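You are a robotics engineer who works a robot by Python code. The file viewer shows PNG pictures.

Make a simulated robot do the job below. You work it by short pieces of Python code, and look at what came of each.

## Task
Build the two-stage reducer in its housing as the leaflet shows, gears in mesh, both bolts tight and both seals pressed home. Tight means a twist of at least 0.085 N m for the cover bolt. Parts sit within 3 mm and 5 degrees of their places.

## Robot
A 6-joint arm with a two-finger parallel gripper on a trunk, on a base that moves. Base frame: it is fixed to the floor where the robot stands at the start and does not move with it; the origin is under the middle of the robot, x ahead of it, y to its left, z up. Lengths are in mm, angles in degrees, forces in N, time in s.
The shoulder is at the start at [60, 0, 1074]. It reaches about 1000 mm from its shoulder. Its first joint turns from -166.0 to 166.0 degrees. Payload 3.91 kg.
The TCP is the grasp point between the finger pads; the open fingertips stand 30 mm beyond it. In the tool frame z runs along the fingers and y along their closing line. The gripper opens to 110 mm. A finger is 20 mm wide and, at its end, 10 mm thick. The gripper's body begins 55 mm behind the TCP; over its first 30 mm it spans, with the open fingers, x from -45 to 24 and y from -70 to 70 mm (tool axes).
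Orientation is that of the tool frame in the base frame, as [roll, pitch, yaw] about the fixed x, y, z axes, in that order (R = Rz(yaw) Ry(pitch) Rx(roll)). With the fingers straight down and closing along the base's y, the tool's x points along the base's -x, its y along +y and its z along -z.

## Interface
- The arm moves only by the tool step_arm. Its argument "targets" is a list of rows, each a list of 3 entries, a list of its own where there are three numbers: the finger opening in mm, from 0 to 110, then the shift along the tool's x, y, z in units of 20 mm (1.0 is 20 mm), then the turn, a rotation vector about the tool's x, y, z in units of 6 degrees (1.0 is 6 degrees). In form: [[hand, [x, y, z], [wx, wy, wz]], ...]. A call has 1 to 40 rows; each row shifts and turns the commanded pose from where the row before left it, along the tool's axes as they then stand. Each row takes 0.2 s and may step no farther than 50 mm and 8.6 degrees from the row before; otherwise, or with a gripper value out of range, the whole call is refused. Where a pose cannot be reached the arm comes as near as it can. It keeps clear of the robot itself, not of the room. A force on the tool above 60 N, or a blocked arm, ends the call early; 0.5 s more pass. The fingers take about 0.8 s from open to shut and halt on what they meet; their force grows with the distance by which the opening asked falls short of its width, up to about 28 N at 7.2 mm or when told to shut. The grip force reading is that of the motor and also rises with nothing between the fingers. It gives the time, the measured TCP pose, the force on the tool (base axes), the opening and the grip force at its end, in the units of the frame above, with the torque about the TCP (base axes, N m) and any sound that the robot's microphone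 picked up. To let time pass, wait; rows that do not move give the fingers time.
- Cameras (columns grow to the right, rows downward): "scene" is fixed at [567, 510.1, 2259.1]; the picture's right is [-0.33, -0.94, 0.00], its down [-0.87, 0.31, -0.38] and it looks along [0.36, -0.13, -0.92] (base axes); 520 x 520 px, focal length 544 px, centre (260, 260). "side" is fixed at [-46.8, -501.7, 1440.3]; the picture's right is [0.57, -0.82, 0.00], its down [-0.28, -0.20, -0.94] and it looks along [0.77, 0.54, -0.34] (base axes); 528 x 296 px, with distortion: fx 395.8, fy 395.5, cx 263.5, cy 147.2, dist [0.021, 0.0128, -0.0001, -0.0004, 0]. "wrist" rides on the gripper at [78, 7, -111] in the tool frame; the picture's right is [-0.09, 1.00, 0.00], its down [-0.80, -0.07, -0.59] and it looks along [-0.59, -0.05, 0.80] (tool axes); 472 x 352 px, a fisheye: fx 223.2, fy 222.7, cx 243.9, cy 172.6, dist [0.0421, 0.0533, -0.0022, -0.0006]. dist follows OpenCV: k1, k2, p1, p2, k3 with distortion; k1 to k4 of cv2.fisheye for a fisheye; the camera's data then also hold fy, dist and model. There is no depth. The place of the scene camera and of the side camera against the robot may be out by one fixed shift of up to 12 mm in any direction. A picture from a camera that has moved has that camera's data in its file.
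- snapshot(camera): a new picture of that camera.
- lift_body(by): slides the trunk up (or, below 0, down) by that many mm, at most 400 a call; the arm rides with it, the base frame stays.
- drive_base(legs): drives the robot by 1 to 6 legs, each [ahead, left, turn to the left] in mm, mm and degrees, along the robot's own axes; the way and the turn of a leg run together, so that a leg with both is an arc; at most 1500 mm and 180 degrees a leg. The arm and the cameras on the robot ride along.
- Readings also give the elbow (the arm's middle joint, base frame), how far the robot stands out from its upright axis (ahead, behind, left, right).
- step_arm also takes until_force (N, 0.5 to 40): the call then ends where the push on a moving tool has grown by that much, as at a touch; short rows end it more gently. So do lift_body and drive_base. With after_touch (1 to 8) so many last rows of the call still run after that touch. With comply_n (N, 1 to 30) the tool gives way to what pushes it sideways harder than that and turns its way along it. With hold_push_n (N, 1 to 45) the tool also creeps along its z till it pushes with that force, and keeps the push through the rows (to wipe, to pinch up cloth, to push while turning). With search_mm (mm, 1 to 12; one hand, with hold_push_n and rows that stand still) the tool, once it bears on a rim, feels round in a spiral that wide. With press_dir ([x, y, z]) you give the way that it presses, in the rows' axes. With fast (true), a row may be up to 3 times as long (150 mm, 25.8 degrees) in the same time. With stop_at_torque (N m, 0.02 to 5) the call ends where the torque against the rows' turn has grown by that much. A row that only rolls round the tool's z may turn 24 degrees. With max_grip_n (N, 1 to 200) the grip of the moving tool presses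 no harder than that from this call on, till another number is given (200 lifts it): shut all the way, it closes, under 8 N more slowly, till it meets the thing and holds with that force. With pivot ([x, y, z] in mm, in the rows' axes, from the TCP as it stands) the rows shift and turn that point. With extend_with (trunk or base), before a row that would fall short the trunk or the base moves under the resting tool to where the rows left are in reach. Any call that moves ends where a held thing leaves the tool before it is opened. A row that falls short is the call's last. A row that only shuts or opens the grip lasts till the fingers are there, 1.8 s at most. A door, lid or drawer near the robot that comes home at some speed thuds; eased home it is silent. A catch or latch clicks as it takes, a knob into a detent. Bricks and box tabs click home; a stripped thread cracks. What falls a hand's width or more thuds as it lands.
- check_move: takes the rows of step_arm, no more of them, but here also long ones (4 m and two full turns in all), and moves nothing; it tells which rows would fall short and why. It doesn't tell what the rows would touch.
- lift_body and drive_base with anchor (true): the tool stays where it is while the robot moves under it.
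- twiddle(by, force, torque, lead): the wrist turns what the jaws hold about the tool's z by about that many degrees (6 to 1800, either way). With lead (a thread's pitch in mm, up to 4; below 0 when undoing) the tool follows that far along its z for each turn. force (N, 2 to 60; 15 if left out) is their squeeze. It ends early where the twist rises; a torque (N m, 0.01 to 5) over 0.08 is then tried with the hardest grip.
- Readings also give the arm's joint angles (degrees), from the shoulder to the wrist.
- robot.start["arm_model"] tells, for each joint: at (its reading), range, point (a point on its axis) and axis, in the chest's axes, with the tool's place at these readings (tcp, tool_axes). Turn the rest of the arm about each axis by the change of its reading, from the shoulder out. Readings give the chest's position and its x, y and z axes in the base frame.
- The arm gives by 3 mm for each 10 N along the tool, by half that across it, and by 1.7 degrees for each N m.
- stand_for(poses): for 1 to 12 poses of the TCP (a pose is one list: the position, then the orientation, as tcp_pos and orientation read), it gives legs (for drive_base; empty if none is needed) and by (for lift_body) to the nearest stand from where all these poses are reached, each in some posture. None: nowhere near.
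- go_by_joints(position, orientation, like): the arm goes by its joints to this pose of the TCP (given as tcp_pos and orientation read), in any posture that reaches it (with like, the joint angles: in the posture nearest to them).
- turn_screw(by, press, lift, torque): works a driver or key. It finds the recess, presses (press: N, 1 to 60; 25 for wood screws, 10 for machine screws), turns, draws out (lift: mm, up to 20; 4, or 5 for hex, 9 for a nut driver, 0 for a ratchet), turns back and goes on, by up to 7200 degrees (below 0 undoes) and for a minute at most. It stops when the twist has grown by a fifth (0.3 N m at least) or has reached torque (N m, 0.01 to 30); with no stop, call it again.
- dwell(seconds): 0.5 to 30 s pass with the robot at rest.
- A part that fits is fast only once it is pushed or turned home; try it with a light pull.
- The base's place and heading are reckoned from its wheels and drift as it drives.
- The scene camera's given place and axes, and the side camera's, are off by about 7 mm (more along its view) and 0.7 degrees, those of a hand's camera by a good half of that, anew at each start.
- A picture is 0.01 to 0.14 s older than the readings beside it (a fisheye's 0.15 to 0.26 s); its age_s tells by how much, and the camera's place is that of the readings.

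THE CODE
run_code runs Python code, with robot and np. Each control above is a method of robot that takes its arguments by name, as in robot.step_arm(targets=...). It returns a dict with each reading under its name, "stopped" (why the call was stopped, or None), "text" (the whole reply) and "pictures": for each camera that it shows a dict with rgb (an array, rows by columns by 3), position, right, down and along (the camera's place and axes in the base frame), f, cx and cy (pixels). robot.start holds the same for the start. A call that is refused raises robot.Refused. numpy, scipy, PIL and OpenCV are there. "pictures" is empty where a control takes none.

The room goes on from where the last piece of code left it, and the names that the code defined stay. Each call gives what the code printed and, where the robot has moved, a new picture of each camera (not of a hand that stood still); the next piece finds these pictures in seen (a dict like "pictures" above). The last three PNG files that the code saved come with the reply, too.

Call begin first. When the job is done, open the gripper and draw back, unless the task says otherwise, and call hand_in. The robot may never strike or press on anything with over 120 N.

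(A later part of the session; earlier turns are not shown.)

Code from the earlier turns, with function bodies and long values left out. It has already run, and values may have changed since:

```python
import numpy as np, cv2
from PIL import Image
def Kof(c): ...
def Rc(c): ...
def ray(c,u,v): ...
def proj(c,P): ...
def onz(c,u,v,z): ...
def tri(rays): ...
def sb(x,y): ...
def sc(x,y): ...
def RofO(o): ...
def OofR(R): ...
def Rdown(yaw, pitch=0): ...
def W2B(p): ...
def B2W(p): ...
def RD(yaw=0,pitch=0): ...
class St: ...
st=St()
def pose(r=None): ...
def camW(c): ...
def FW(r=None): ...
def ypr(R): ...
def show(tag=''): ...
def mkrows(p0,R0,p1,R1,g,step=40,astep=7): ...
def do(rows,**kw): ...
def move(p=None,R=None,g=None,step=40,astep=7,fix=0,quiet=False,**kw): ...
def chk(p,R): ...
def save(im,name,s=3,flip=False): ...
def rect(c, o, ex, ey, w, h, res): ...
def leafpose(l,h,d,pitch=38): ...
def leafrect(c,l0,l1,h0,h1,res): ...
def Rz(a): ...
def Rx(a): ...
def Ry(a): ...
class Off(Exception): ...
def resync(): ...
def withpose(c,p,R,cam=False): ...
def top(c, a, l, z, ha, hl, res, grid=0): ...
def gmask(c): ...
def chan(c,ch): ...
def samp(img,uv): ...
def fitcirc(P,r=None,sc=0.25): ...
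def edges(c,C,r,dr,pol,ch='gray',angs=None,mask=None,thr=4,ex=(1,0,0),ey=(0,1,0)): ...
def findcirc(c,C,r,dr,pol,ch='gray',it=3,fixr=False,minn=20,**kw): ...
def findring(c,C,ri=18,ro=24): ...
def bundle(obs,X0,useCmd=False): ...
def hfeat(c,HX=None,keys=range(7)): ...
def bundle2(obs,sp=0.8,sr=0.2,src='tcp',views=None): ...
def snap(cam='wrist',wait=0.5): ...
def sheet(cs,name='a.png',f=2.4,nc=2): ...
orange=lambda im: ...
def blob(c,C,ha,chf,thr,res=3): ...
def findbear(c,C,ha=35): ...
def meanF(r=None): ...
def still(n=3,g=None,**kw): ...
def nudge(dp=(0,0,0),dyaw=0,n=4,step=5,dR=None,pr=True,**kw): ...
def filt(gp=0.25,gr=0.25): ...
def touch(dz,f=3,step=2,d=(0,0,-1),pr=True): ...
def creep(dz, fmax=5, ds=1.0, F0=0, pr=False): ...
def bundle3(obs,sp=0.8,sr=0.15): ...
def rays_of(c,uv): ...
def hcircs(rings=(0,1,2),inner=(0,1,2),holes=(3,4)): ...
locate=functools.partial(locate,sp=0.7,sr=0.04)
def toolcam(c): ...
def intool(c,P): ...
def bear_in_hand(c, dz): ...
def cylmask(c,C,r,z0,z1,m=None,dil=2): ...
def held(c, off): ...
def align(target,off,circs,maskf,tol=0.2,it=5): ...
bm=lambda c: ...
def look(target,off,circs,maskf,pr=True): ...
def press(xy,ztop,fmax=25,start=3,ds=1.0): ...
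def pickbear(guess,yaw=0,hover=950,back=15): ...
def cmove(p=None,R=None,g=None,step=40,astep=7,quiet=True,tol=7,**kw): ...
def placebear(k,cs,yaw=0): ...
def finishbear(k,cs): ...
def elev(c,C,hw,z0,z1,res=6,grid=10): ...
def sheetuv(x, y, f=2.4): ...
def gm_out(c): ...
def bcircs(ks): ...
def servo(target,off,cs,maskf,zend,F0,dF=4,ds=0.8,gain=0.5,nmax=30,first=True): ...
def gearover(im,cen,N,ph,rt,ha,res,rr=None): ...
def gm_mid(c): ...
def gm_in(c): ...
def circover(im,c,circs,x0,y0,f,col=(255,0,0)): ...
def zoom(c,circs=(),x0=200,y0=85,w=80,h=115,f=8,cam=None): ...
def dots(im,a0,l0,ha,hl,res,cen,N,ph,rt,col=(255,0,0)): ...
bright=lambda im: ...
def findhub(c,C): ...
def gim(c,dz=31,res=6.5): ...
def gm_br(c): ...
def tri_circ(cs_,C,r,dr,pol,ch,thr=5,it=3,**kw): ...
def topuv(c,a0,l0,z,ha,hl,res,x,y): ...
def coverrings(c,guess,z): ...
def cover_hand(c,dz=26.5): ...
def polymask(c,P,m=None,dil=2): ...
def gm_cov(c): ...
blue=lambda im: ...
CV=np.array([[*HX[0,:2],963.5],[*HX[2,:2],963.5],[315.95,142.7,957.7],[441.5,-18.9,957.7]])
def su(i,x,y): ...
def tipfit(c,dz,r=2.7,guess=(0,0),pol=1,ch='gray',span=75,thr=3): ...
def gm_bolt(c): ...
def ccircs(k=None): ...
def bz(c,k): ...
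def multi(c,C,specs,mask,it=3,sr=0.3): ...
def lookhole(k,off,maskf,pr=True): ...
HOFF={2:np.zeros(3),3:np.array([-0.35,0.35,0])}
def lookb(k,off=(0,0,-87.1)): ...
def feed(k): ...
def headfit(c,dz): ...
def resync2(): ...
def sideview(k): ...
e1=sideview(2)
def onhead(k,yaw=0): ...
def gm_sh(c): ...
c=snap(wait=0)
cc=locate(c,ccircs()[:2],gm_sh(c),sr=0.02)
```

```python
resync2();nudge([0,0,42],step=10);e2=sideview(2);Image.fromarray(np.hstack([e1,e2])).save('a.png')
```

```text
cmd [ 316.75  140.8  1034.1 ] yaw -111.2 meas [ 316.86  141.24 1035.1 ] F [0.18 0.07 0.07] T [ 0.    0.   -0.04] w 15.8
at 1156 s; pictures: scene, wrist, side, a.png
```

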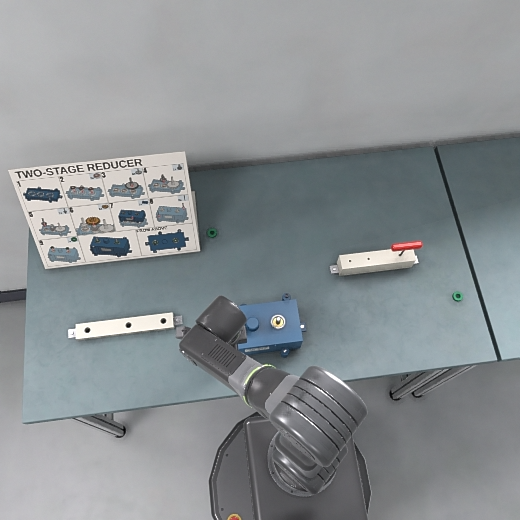

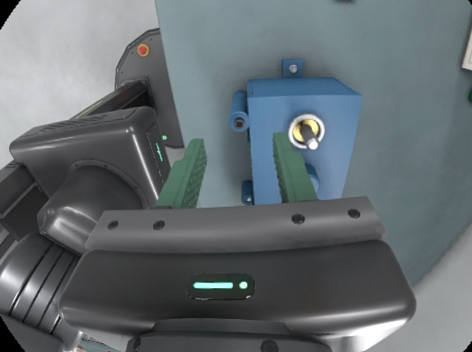

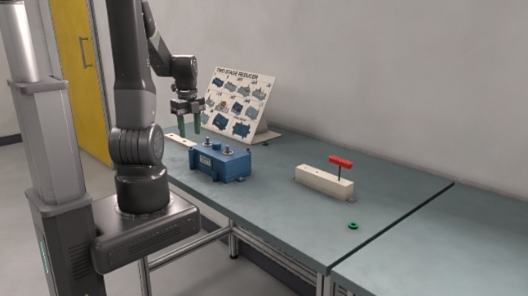

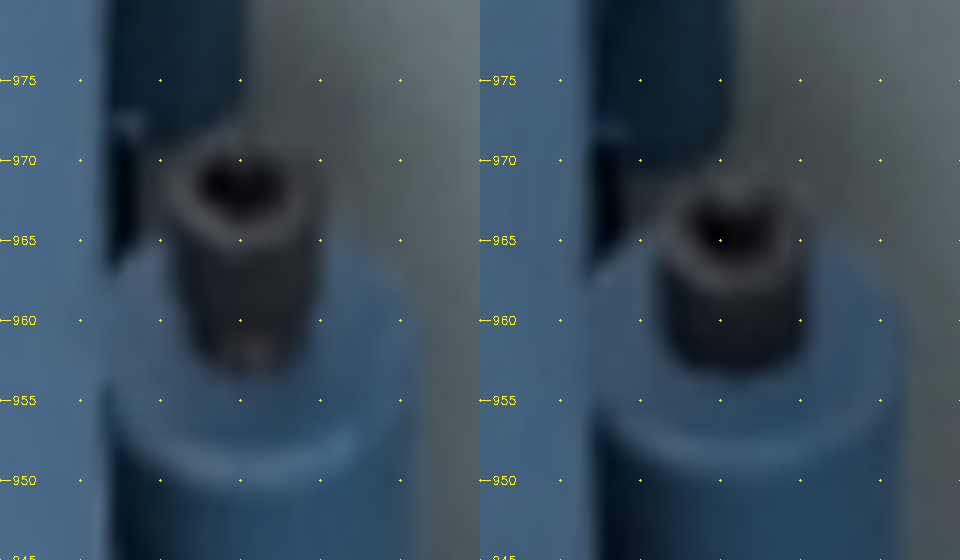

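```python
cmove([380,60,1045],RD(0),g=20)
e,c=onhead(3,0);nudge([*e*.8,0.7])
st.r=robot.twiddle(by=1080,force=15,lead=0.6);print(st.r['text']);st.grip=st.r['grip_width'];print(pose()[0],ypr(pose()[1]))
resync2();nudge([0,0,45],step=10)
```

```text
err [-0.42  0.21] z 1003.4 [58, 72]
err [-0.37 -0.35] z 992.1 [58, 68]
contact cmd z 987.9 meas [441.2  -19.62 988.  ] F [ 0.01 -0.51  2.05]
cmd [440.86 -18.89 989.41] yaw 0.0 meas [440.93 -17.42 990.9 ] F [0.12 0.08 0.1 ] T [0.01 0.02 0.01] w 19.6
err [ 0.06 -0.34] z 989.7 [58, 72]
cmd [440.9  -19.17 990.11] yaw 0.0 meas [441.2  -19.62 990.3 ] F [ 0.1  -0.08 -0.15] T [ 0.02 -0.01 -0.02] w 19.6
time: 1239.6
tcp_pos: [965.9, 269.8, 990.6]
orientation: [179.8, 0.8, 166.1]
ft_force: [0.4, 0.7, -1.3]
mean force: [0.24, -0.32, -0.4]
torque: [0.06, 0.01, -0.01]
grip_width: 15.6
grasp_force: 0.1
joint angles: [-7.7, 26.5, 0.0, 107.4, 0.2, 45.3, 8.5]
elbow: [745.9, 353.8, 1481.8]
trunk travel left (down, up): [-489.0, 51.0]
robot x, y, heading: [539.5, 382.5, -13.0]
stands out: [485.0, 280.0, 280.0, 280.0]
chest position: [540.9, 382.5, 1074.3]
chest axes: [[0.9743, -0.2252, -0.0008], [0.2252, 0.9743, -0.0001], [0.0008, -0.0001, 1.0]]
fingers rolled: 1080.0
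strokes: 8
[440.75 -18.49 990.6 ] [-1.5  0.8  0.2]
cmd [ 440.75  -18.49 1035.6 ] yaw -1.5 meas [ 441.65  -18.39 1035.4 ] F [-0.3   0.12  0.2 ] T [0.03 0.03 0.03] w 15.6
at 1242 s; pictures: scene, wrist, side
```

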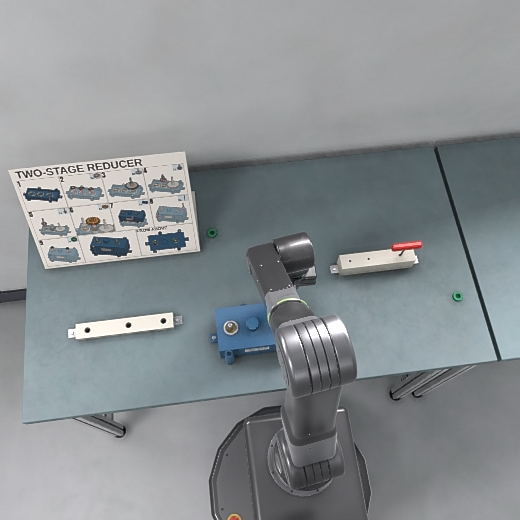

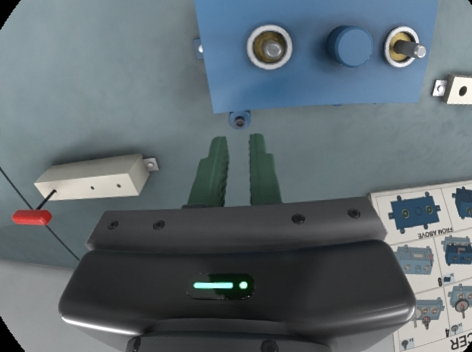

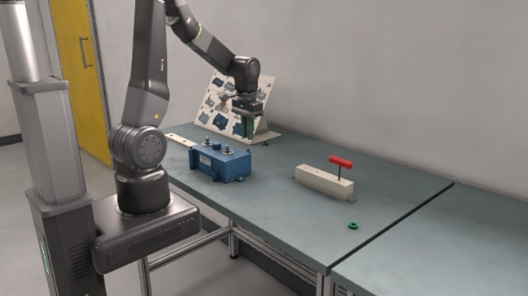

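```python
e3=sideview(3);Image.fromarray(e3).save('a.png')
cmove([480,-200,1070],RD(30),g=110);kv=[]
cmove([560,-345,1065],RD(0));kv.append(snap())
cmove([590,-352,1050],RD(0));kv.append(snap())
cmove([480,-352,1050],RD(0,30));cmove([470,-352,985],RD(0,45),step=15);kv.append(snap());cmove([475,-352,1005],RD(0,60),step=15);kv.append(snap())
KC=np.array([525.5,-340,990])
Image.fromarray(np.hstack([rect(c,[525.3,-295,1010],[0,-1,0],[0,0,-1],90,90,9) for c in kv[2:]])).save('b.png')
Image.fromarray(np.vstack([top(c,525.5,-340,997,22,50,10,10) for c in kv[:2]])).save('c.png')
```

```text
at 1261 s; pictures: scene, wrist, side, a.png, b.png, c.png
```

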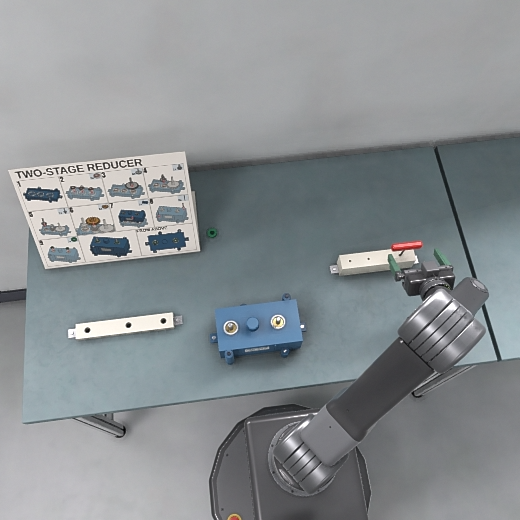

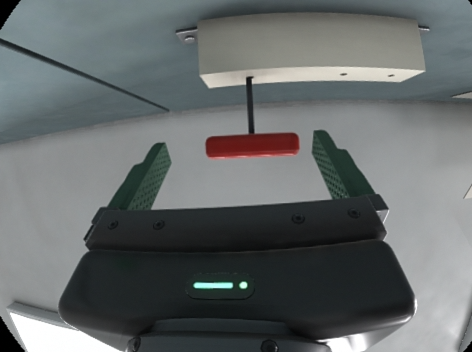

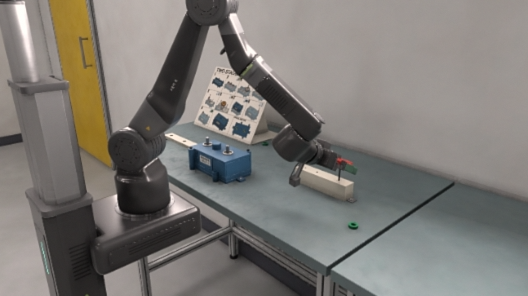

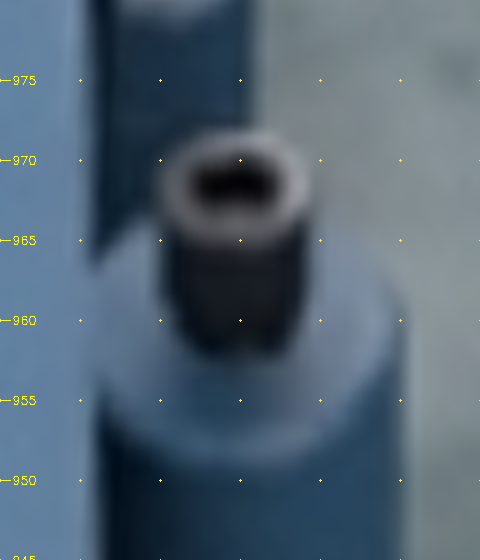

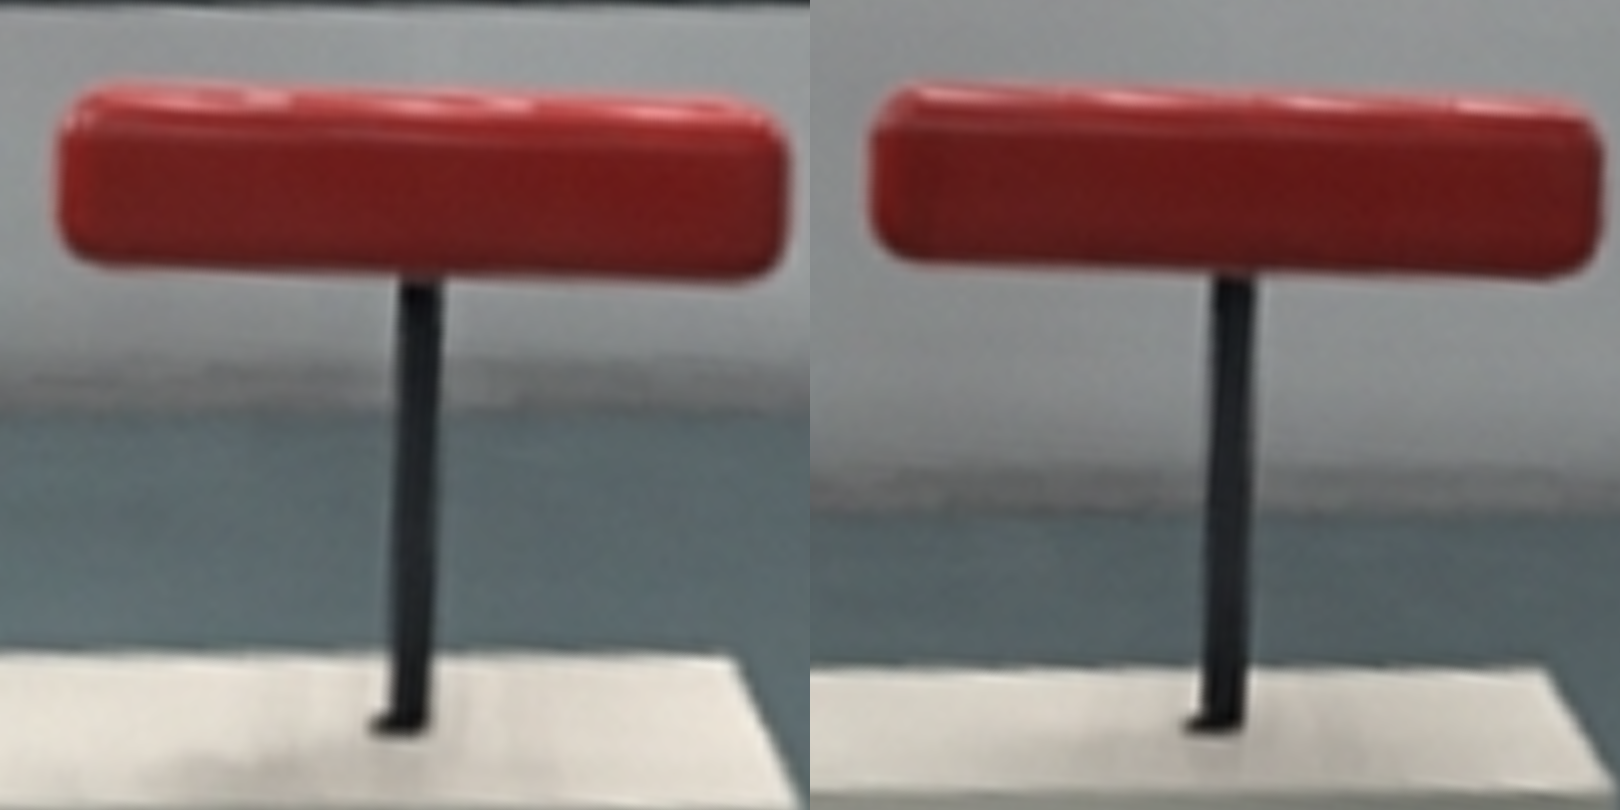

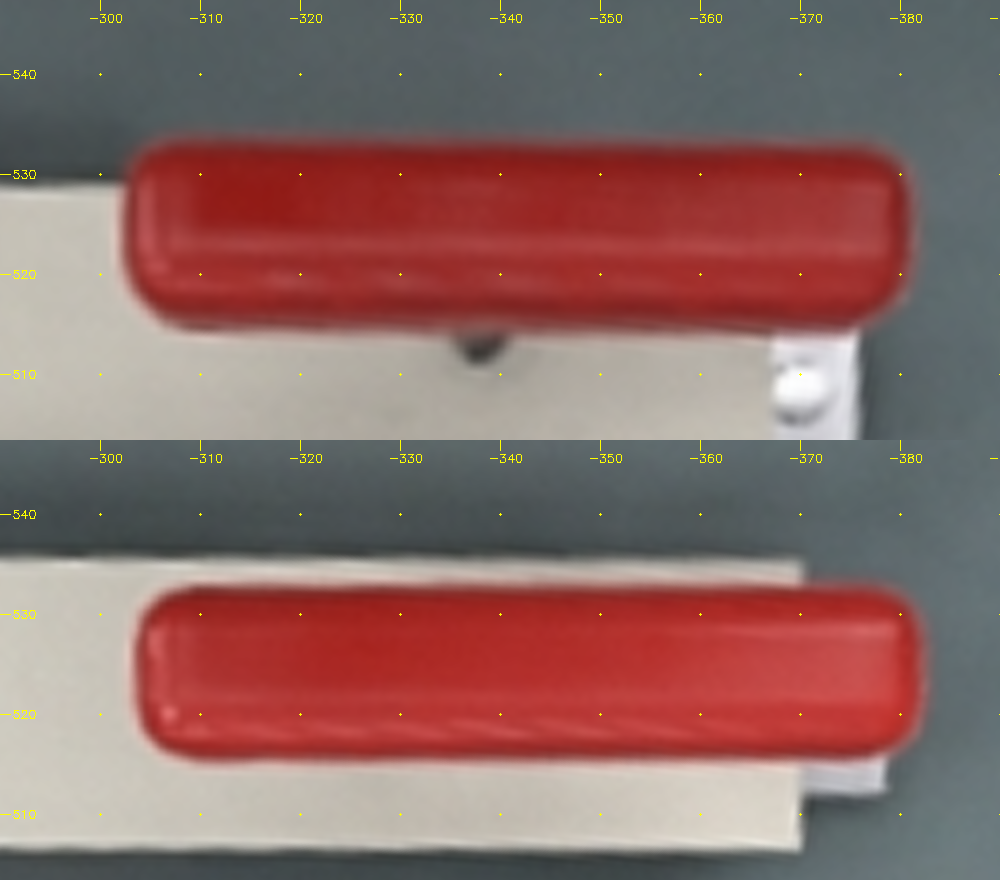

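```python
cmove([470,-350,1040],RD(0,40),step=15);cmove([500,-345,1070],RD(0),g=40,step=20)
RK=Rx(1.6)@RD(90);zk=RK[:,2];KC=np.array([524.8,-342.3,990.])
cmove(KC-zk*70,RK);cmove(KC-zk*35,step=8);still(3);k0=snap(wait=0);cmove(KC+zk*2,step=6);still(4);show();k1=snap(wait=0)
def keyim(c,dzt):
    im=top(toolcam(c),0,0,-dzt,55,25,10,10);return im
Image.fromarray(np.hstack([keyim(k0,35-8),keyim(k1,-2-8)])).save('a.png')
```

```text
p [ 522.81 -341.4   987.5 ] ypr [89.9  1.7  0.4] F [-0.62  0.48  0.  ] T [ 0.02 -0.01 -0.02] w 39.8 gf 0.0 stop None mean force: [-0.13, -0.1, -0.18] | joints allow a turn about the tool's z of: [290.0, -50.0]
at 1272 s; pictures: scene, wrist, side, a.png
```

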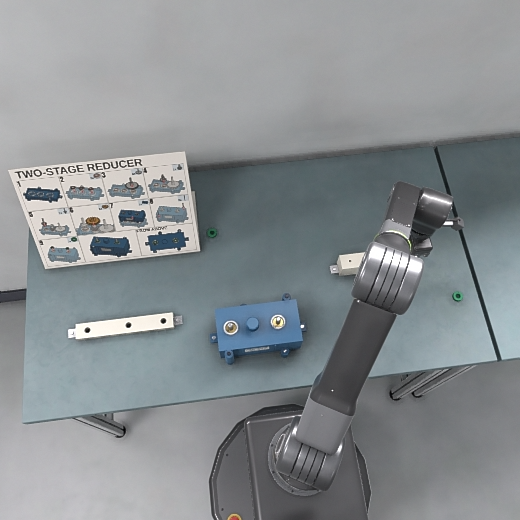

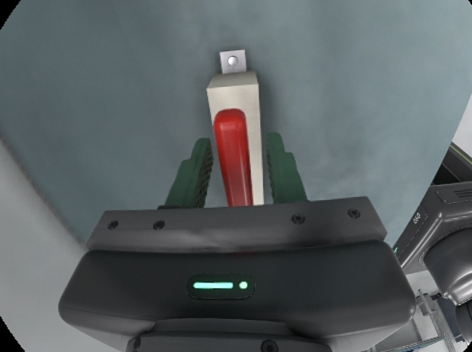

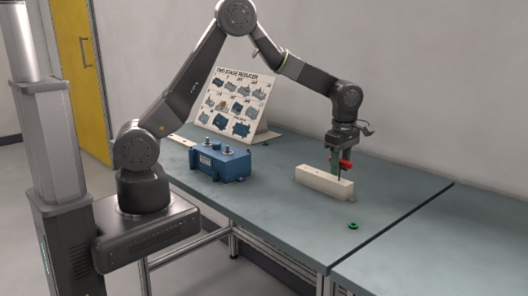

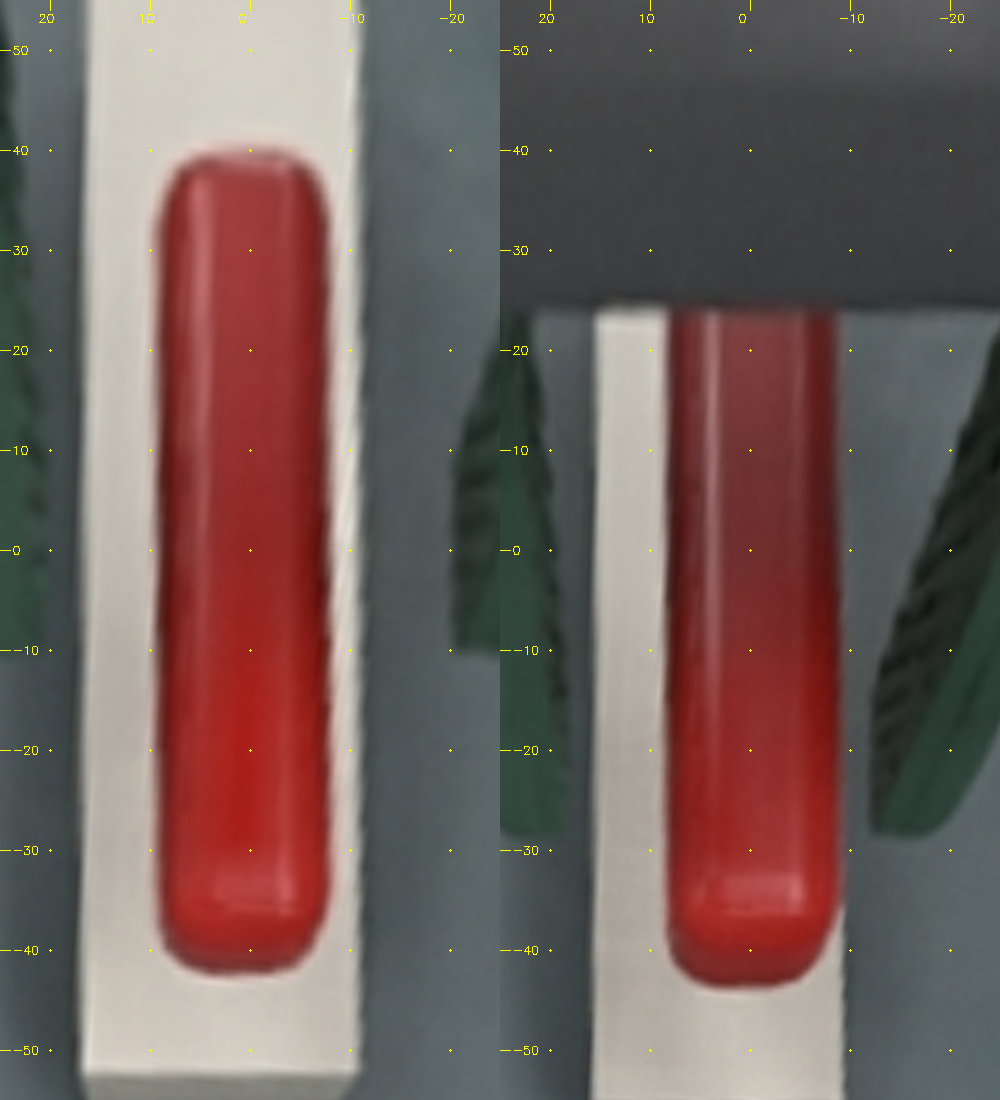

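```python
nudge([1.1,0.9,0]);k2=snap(wait=0);still(7,g=0,max_grip_n=200);show();k3=snap(wait=0);KEYP=st.cp.copy();KEYM=pose()[0].copy()
for i in range(4): nudge(-zk*8,step=3)
for i in range(2): nudge(-zk*14,step=4)
k4=snap(wait=0)
Image.fromarray(np.hstack([keyim(c,-10) for c in(k2,k3,k4)])).save('a.png')
sd=snap('side',0);Image.fromarray(sd['rgb'][110:200,290:390]).resize((1000,900),Image.LANCZOS).save('b.png')
```

```text
cmd [ 525.9  -341.34  988.  ] yaw 90.0 meas [ 524.4  -339.82  987.8 ] F [-0.31  0.01 -0.13] T [0.03 0.02 0.  ] w 39.8
 p [ 524.58 -339.68  987.8 ] ypr [89.9  1.8  0.2] F [-0.2  -0.04  0.2 ] T [ 0.01 -0.05  0.01] w 17.5 gf 27.5 stop None mean force: [0.07, -0.01, -0.03] | joints allow a turn about the tool's z of: [290.0, -50.0]
cmd [ 525.9  -341.57  996.  ] yaw 90.0 meas [ 525.21 -340.67  995.1 ] F [ 0.21  1.81 -0.5 ] T [0.17 0.03 0.  ] w 17.5
cmd [ 525.9  -341.79 1003.99] yaw 90.0 meas [ 525.43 -341.23 1002.8 ] F [-0.16  2.51 -0.91] T [ 0.17 -0.01  0.  ] w 17.5
cmd [ 525.9  -342.01 1011.99] yaw 90.0 meas [ 525.31 -342.08 1010.7 ] F [ 0.19  2.59 -1.22] T [ 0.23 -0.    0.01] w 17.5
cmd [ 525.9  -342.24 1019.99] yaw 90.0 meas [ 525.09 -340.59 1019.6 ] F [-0.18  0.18 -0.53] T [ 0.    0.   -0.02] w 17.5
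cmd [ 525.9  -342.63 1033.98] yaw 90.0 meas [ 526.46 -340.8  1033.3 ] F [ 0.    0.46 -0.32] T [ 0.01 -0.03 -0.01] w 17.5
cmd [ 525.9  -343.02 1047.98] yaw 90.0 meas [ 525.41 -342.98 1046.8 ] F [-0.07 -0.27 -0.6 ] T [ 0.02  0.01 -0.03] w 17.2
at 1285 s; pictures: scene, wrist, side, a.png, b.png
```

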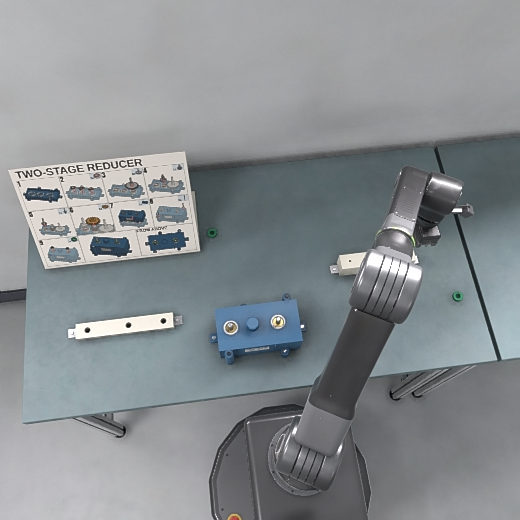

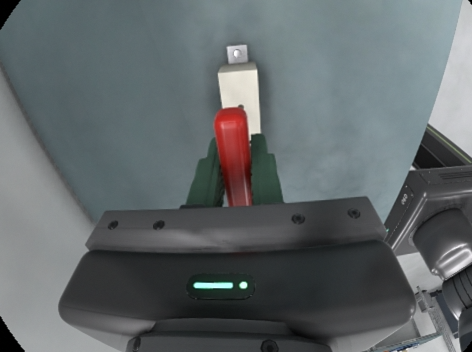

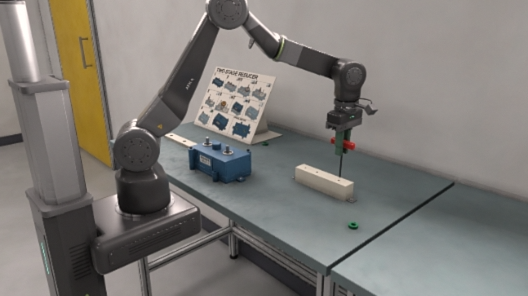

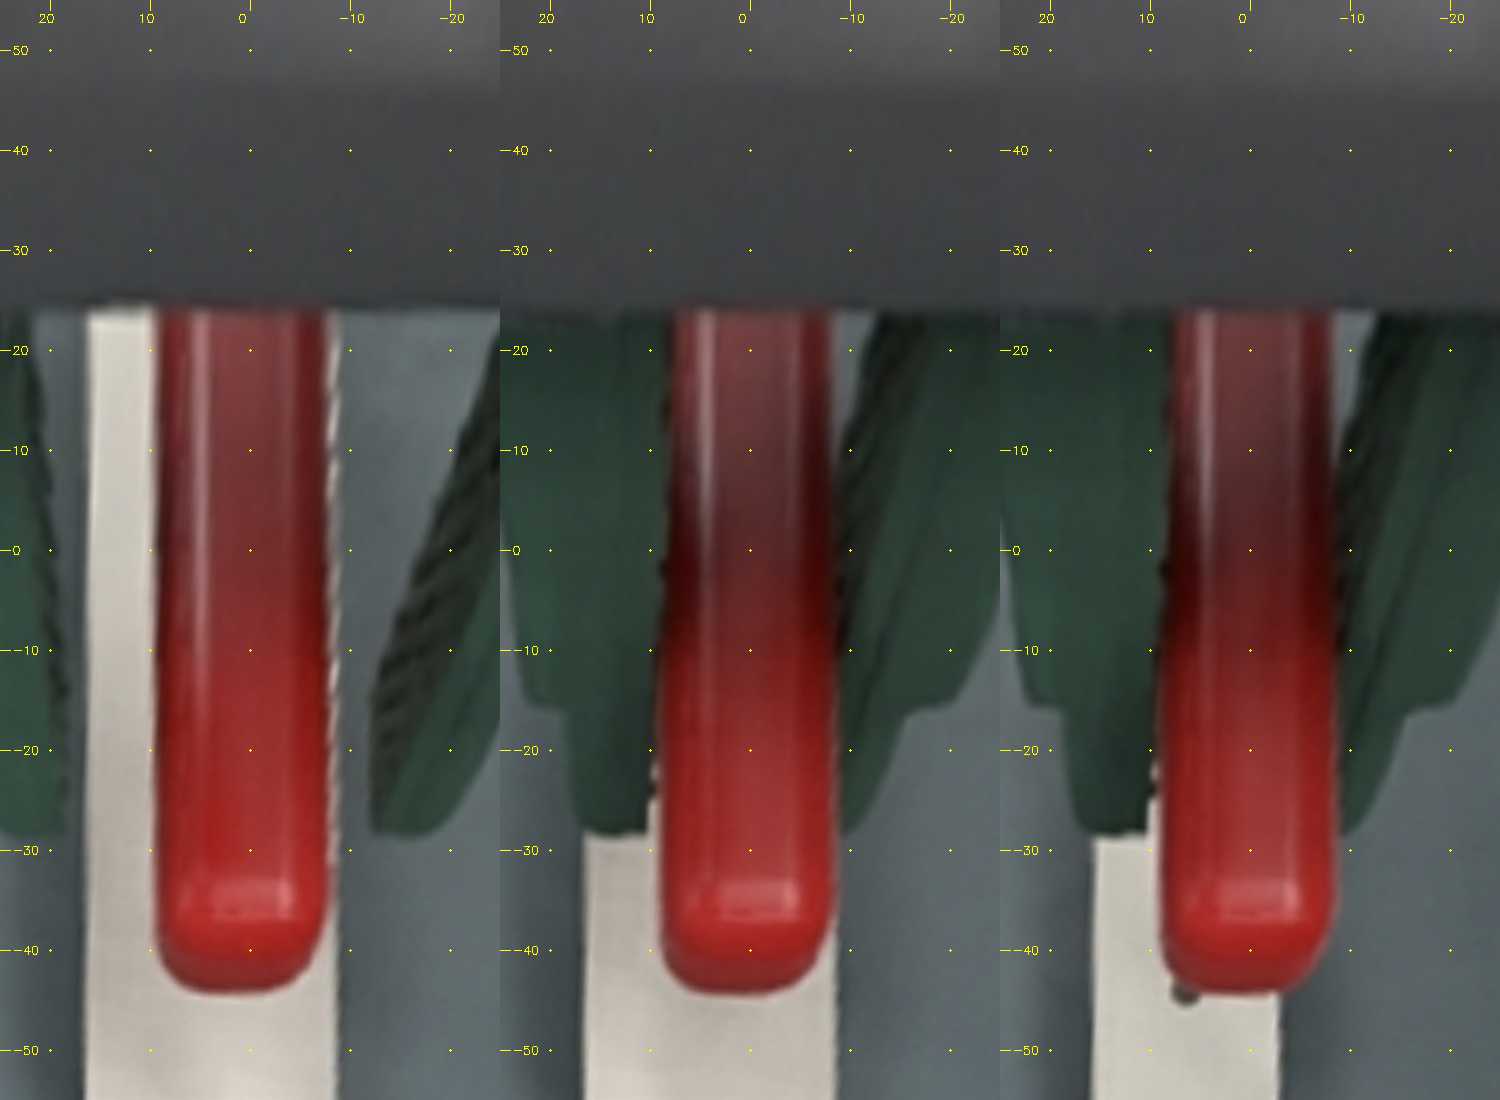

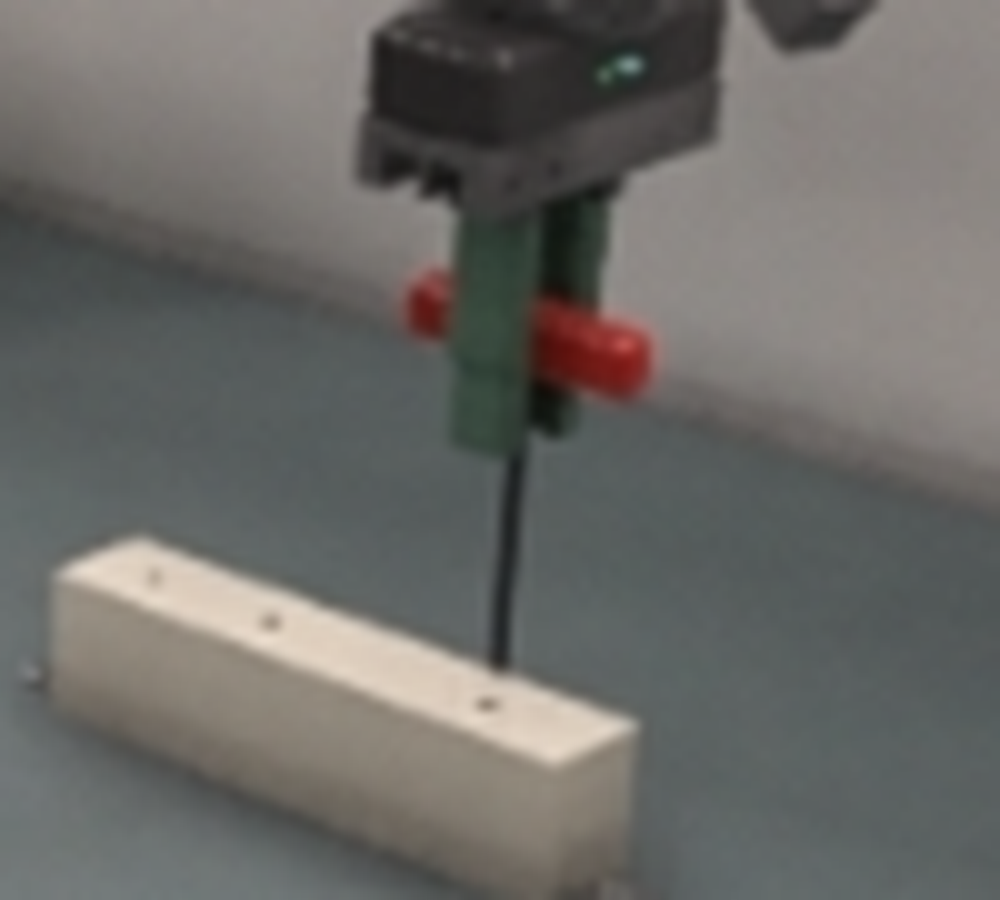

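```python
cmove([525.9,-320,1047],RD(90),step=8);nudge([0,0,-7]);zc=creep(14,1.5,0.7,F0=-0.5)
KL=pose()[0][2]-930.4;print('key tip dz',KL,zc-930.4)
KL=(KL+zc-930.4)/2
cmove([525.9,-320,1095],step=10);cmove([CV[3,0],CV[3,1],1095],RD(60),step=20);cmove([CV[3,0],CV[3,1],967.5+KL+8],RD(60),step=6);still(4)
def gm_key(c):
    t=toolcam(c);P=[[x,y,z] for x in(-41,41) for y in(-9.5,9.5) for z in(12.5,-7.5)];return polymask(t,np.array(P),gm_sh(c))
def lookk(k):
    c=snap(wait=0);c=locate(c,ccircs()[:2],gm_key(c),pr=False,sr=0.02);h=held(c,[0,0,-KL]);e=(CV[k]+HOFF[k]-h)[:2];print('err',e,'tip z %.1f'%h[2],[len(x[2]) for x in c['E']],ypr(c['vt'][1]));return c,e,h[2]
c,e,z=lookk(3);print(st.r['joint angles'])
Image.fromarray(zoom(c,[(CV[3]+[0,0,10],5),(CV[3],10)],205,85,60,60,12)).save('a.png')
```

```text
cmd [ 525.9 -320.  1040. ] yaw 90.0 meas [ 526.78 -319.43 1039.1 ] F [-0.   -0.31 -0.44] T [0.01 0.02 0.  ] w 17.2
contact cmd z 1037.3 meas [ 525.62 -320.2  1035.5 ] F [ 0.68 -0.3   2.59]
key tip dz 105.10000000000002 106.87249999999983
err [-0.76  0.1 ] tip z 974.6 [55, 56] [60.18  0.09 -0.  ]
[-7.6, 17.3, 0.0, 100.6, 0.1, 62.0, -53.2]
at 1300 s; pictures: scene, wrist, side, a.png
```

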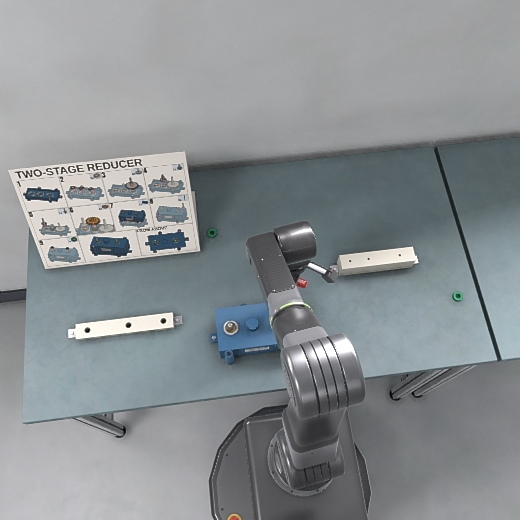

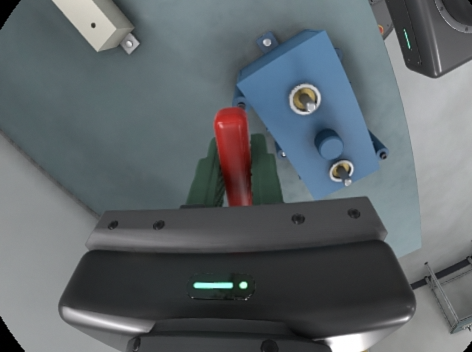

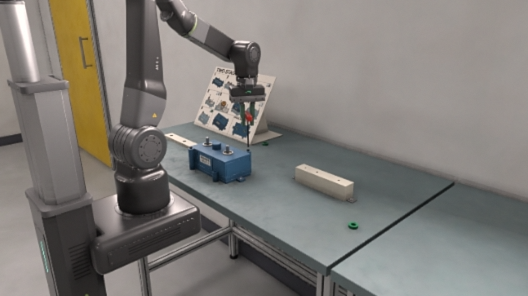

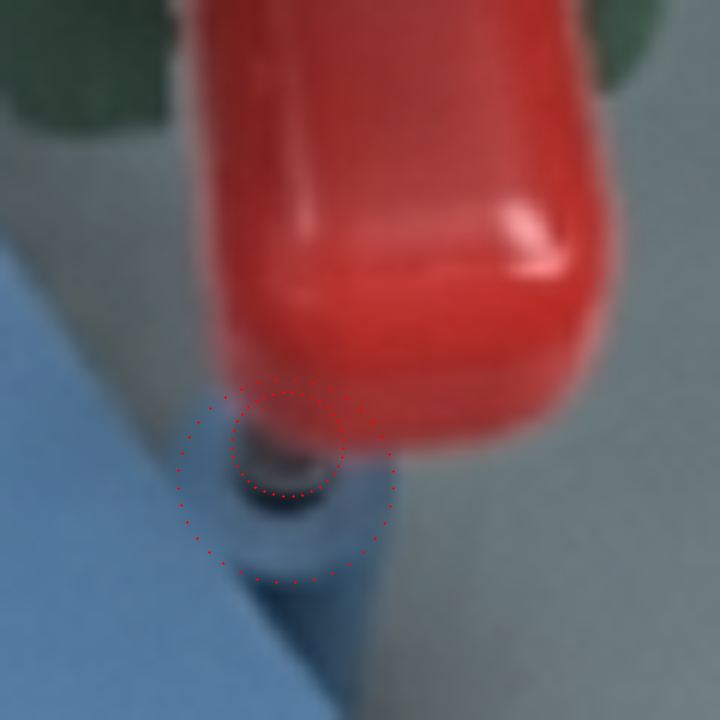

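```python
nudge([-0.7,0.1,-1.5]);c,e,z=lookk(3)
st.r=robot.turn_screw(by=2160,press=10,lift=5,torque=0.25);print(st.r['text']);print(pose()[0],ypr(pose()[1]),'tip',pose()[0]+pose()[1][:,2]*KL)
```

```text
cmd [ 440.8   -18.8  1079.99] yaw 60.0 meas [ 440.96  -18.03 1080.7 ] F [-0.06  0.08 -0.52] T [-0.01  0.01  0.01] w 17.2
err [-0.63  1.6 ] tip z 979.8 [55, 56] [60.19 -1.33 -0.82]
time: 1356.2
tcp_pos: [966.1, 270.5, 1076.5]
orientation: [179.8, 1.4, 42.2]
ft_force: [0.7, 0.1, -0.5]
torque: [0.0, 0.01, -0.03]
grip_width: 17.2
grasp_force: 27.9
joint angles: [-8.3, 17.9, 0.0, 101.0, -1.2, 61.8, 133.6]
elbow: [683.0, 357.6, 1498.5]
trunk travel left (down, up): [-489.0, 51.0]
robot x, y, heading: [539.6, 382.5, -13.0]
stands out: [517.0, 280.0, 280.0, 280.0]
chest position: [540.5, 383.5, 1073.9]
chest axes: [[0.9743, -0.2252, -0.0006], [0.2252, 0.9743, -0.0001], [0.0006, -0.0001, 1.0]]
turned: 464.0
[ 440.8   -17.76 1076.5 ] [-125.4    1.4    0.2] tip [439.6  -20.08 970.55]
at 1356 s; pictures: scene, wrist, side
```

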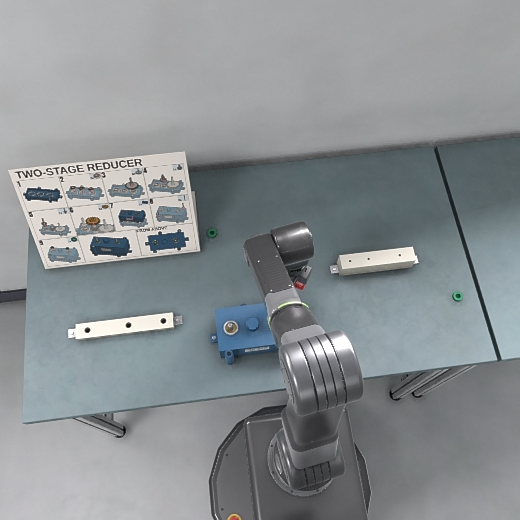

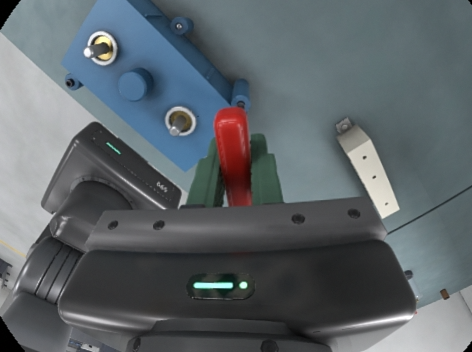

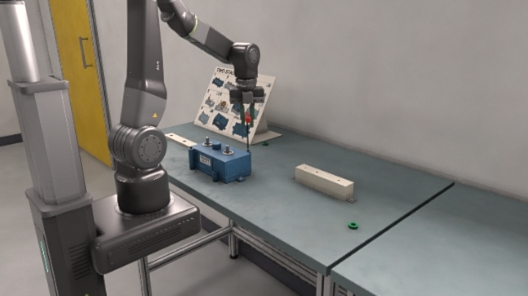

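```python
redch=lambda im:im[...,0]-im[...,1]
def keyend(c):
    im=top(toolcam(c),-35,0,10,15,15,10).astype(float);r=redch(im);m=r>0.5*np.median(r[60:140,120:180]);v=np.where(m[:,130:160].mean(1)>.5)[0].max();u=np.where(m[100]) [0]
    return -35+15-(v+1)/10,15-(u.min()+u.max()+1)/20
print([keyend(c) for c in (k3,k4,snap(wait=0))])
def overbolt(k,zt,yaw=None):
    pm,Rm=pose();resync2();nudge([0,0,4],pr=False)
    yaw=ypr(Rm)[0] if yaw is None else yaw
    if abs(yaw-ypr(Rm)[0])>170: cmove([*(CV[k]+HOFF[k])[:2],zt+KL+3],RD((yaw+ypr(Rm)[0])/2))
    cmove([*(CV[k]+HOFF[k])[:2],zt+KL+1],RD(yaw));still(4)
    c,e,z=lookk(k);nudge([*e,zt-z],pr=False);return lookk(k)
def lookk(k):
    c=snap(wait=0);c=locate(c,ccircs()[:2],gm_key(c),pr=False,sr=0.01,sp=0.4);h=held(c,[0,0,-KL]);e=(CV[k]+HOFF[k]-h)[:2];print('err',e,'tip z %.1f'%h[2],[len(x[2]) for x in c['E']],ypr(c['vt'][1]),'meas tip',c['tcp'][0]+c['tcp'][1][:,2]*KL);return c,e,h[2]
c,e,z=overbolt(3,972,20)
```

```text
[(np.float64(-44.3), np.float64(0.1999999999999993)), (np.float64(-44.4), np.float64(0.09999999999999964)), (np.float64(-44.4), np.float64(0.05000000000000071))]
err [ 0.13 -0.74] tip z 971.2 [56, 67] [19.82  0.    0.1 ] meas tip [440.94 -18.97 972.71]
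err [-0.33  0.16] tip z 971.6 [56, 69] [19.79  0.    0.1 ] meas tip [441.53 -19.36 973.01]
at 1364 s; pictures: scene, wrist, side
```

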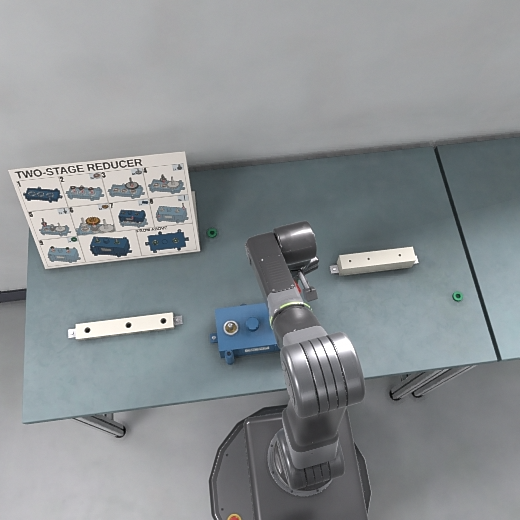

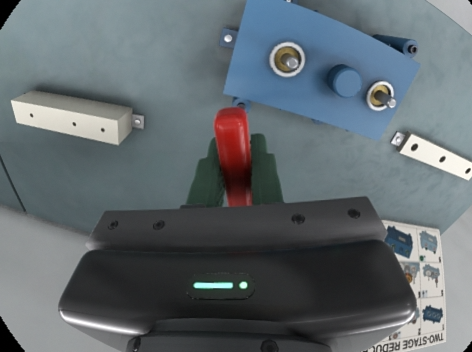

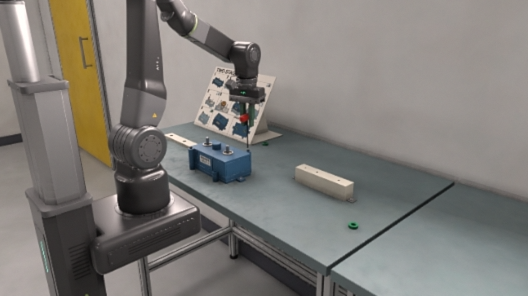

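```python
def ts(by=2160,tq=0.25):
    st.r=robot.turn_screw(by=by,press=10,lift=5,torque=tq);show();print(st.r['time'],'tip',pose()[0]+pose()[1][:,2]*KL,st.r['joint angles']);print(keyend(snap(wait=0)))
ts()
```

```text
p [ 441.99  -17.6  1068.2 ] ypr [82.9  0.9  0.7] F [-0.05 -0.22  1.7 ] T [0.   0.13 0.01] w 17.2 gf 28.0 stop the twist has grown turned: 96.0 | stopped: the twist has grown
1392.7 tip [440.91 -15.79 962.23] [-7.3, 18.9, 0.0, 101.0, 1.1, 60.6, -76.9]
(np.float64(-44.5), np.float64(0.0))
at 1393 s; pictures: scene, wrist, side
```

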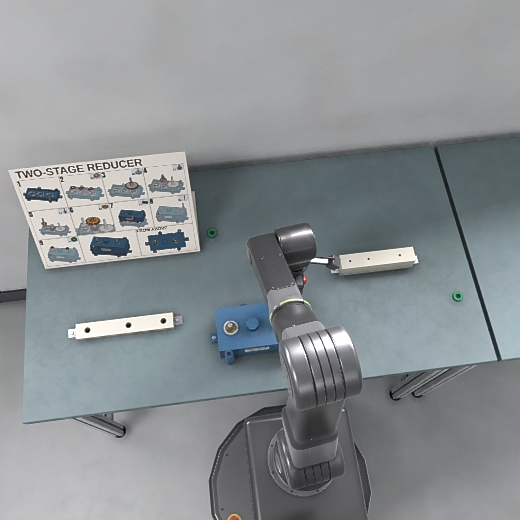

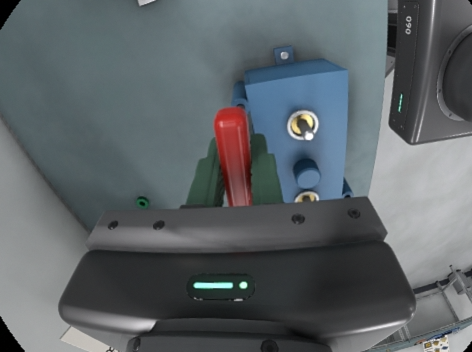

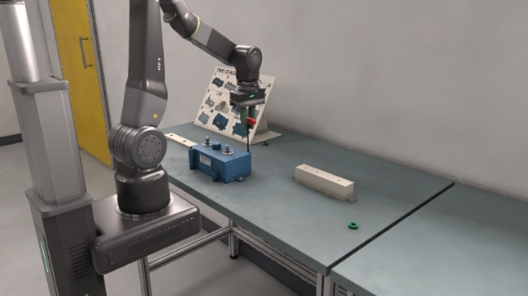

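```python
def meanT(n=4):
    T=[];F=[]
    for i in range(n):
        st.r=robot.dwell(seconds=0.5);T.append(FW()[1]);F.append(meanF())
    return np.mean(T,0),np.mean(F,0)
def roll(deg):
    do([[0.,[0,0,0],[0,0,deg/6]]]+[[0.,[0,0,0],[0,0,0]]]*2)
st.grip=0
print(meanT())
for i in range(12):
    roll(2);T,F=meanT(3);print('yaw %.1f'%ypr(pose()[1])[0],'Tz %.3f'%T[2],T,F,pose()[0],st.r['stopped'])
    if T[2]>0.17: break
```

```text
(array([0.02, 0.09, 0.03]), array([-1.04,  0.08,  1.  ]))
yaw 81.2 Tz 0.103 [-0.03  0.04  0.1 ] [-1.41  0.22 -2.13] [ 442.16  -17.46 1068.2 ] None
yaw 78.7 Tz 0.153 [-0.03  0.07  0.15] [-0.92  1.11  1.19] [ 441.76  -17.96 1068.2 ] None
yaw 77.0 Tz 0.167 [-0.08  0.07  0.17] [-1.23  0.6   1.09] [ 442.11  -17.68 1068.2 ] None
yaw 75.0 Tz 0.173 [-0.06  0.04  0.17] [-1.77  0.46  0.95] [ 442.72  -17.64 1067.9 ] None
at 1404 s; pictures: scene, wrist, side
```

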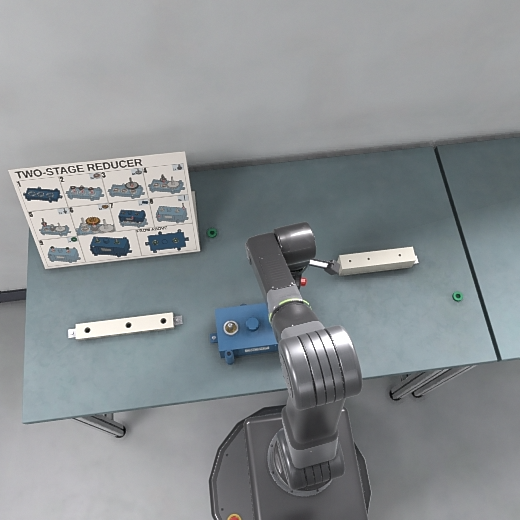

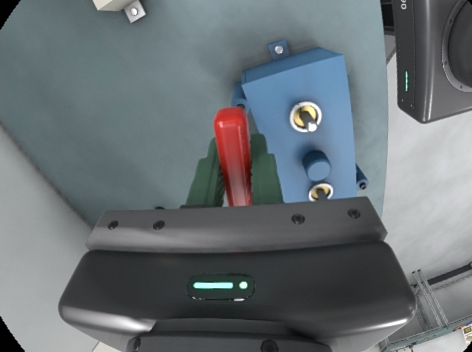

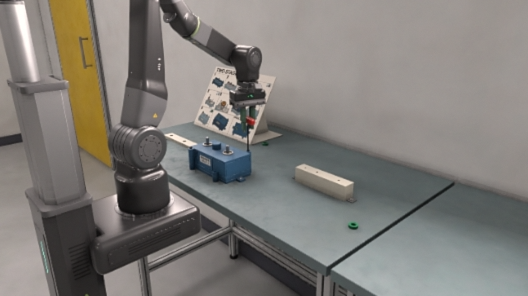

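```python
print(keyend(snap(wait=0)),st.r['grip_width'])
for i in range(4):
    roll(3);T,F=meanT(4);print('yaw %.1f'%ypr(pose()[1])[0],'Tz %.3f'%T[2],T,F,pose()[0],st.r['stopped'],keyend(snap(wait=0)),st.r['grip_width'])
    if T[2]>0.21: break
```

```text
(np.float64(-44.5), np.float64(-0.05000000000000071)) 17.2
yaw 71.9 Tz 0.173 [-0.06  0.03  0.17] [-1.69  0.36  1.06] [ 442.88  -17.92 1068.  ] None (np.float64(-44.5), np.float64(-0.05000000000000071)) 17.2
yaw 68.9 Tz 0.195 [-0.16  0.    0.2 ] [ 0.08 -0.32  1.02] [ 441.87  -17.52 1068.  ] None (np.float64(-44.5), np.float64(-0.09999999999999964)) 17.2
yaw 66.2 Tz 0.182 [-0.09 -0.07  0.18] [-0.57  0.16  0.97] [ 442.98  -17.89 1067.3 ] None (np.float64(-44.5), np.float64(-0.09999999999999964)) 17.2
yaw 63.0 Tz 0.240 [-0.08 -0.06  0.24] [ 0.73  1.06 -1.99] [ 442.97  -18.82 1067.3 ] None (np.float64(-44.5), np.float64(-0.09999999999999964)) 17.2
at 1415 s; pictures: scene, wrist, side
```

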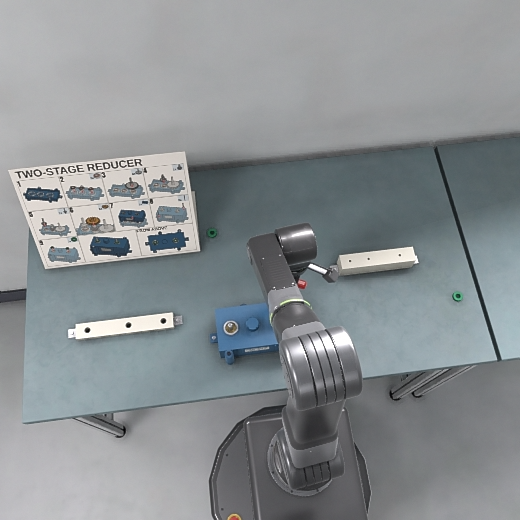

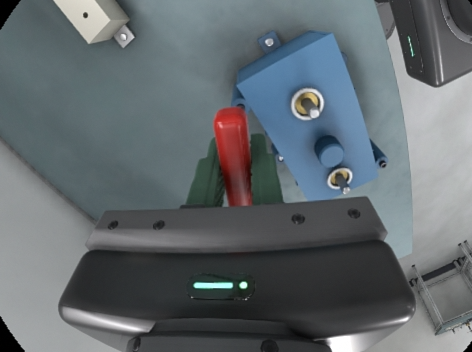

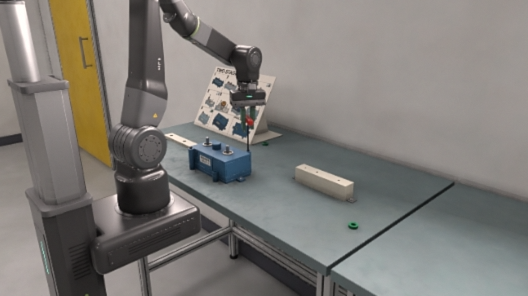

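```python
def keyout():
    for i in range(4):
        roll(-1.5);T,F=meanT(2);print('Tz %.3f'%T[2])
        if T[2]<0.04: break
    zt=pose()[1][:,2]
    for i in range(3):
        do([[0.,[0,0,-2.5/20],[0,0,0]]]+[[0.,[0,0,0],[0,0,0]]]*3);print(meanF(),pose()[0])
    resync2();nudge([0,0,28],step=7)
keyout()
cmove([400,40,1110],RD(90),step=20);cmove([CV[2,0],CV[2,1],1110],RD(130),step=20);cmove([CV[2,0],CV[2,1],972+KL],RD(160),step=6);still(4)
def lookk(k,off=(-1.5,0)):
    c=snap(wait=0);c=locate(c,ccircs()[:2],gm_key(c),pr=False,sr=0.01,sp=0.4);h=held(c,[*off,-KL]);e=(CV[k]+HOFF[k]-h)[:2];print('err',e,'tip z %.1f'%h[2],[len(x[2]) for x in c['E']],ypr(c['vt'][1]),'meas tip',c['tcp'][0]+c['tcp'][1][:,2]*KL);return c,e,h[2]
c,e,z=lookk(2);nudge([*e,971-z]);c,e,z=lookk(2);print(keyend(c))
```

```text
Tz 0.115
Tz 0.020
[ 0.11  0.03 -6.88] [ 443.15  -18.68 1067.8 ]
[-0.19 -0.3  -8.  ] [ 443.04  -18.19 1069.9 ]
[-0.25  0.21 -0.61] [ 442.22  -19.6  1075.  ]
cmd [ 442.22  -19.6  1103.  ] yaw 65.7 meas [ 442.19  -18.99 1103.8 ] F [ 0.21  0.2  -0.6 ] T [0.01 0.01 0.03] w 17.2
err [-1.67 -0.17] tip z 970.7 [72, 34] [159.9  -0.1  -0.2] meas tip [315.81 142.55 972.41]
cmd [ 314.28  142.53 1078.27] yaw 160.0 meas [ 315.52  142.68 1078.9 ] F [-0.17 -0.1  -0.5 ] T [ 0.01  0.   -0.03] w 17.2
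err [-0.15 -0.42] tip z 971.2 [72, 31] [159.9  -0.1  -0.2] meas tip [315.82 142.97 972.91]
(np.float64(-44.3), np.float64(0.05000000000000071))
at 1430 s; pictures: scene, wrist, side
```

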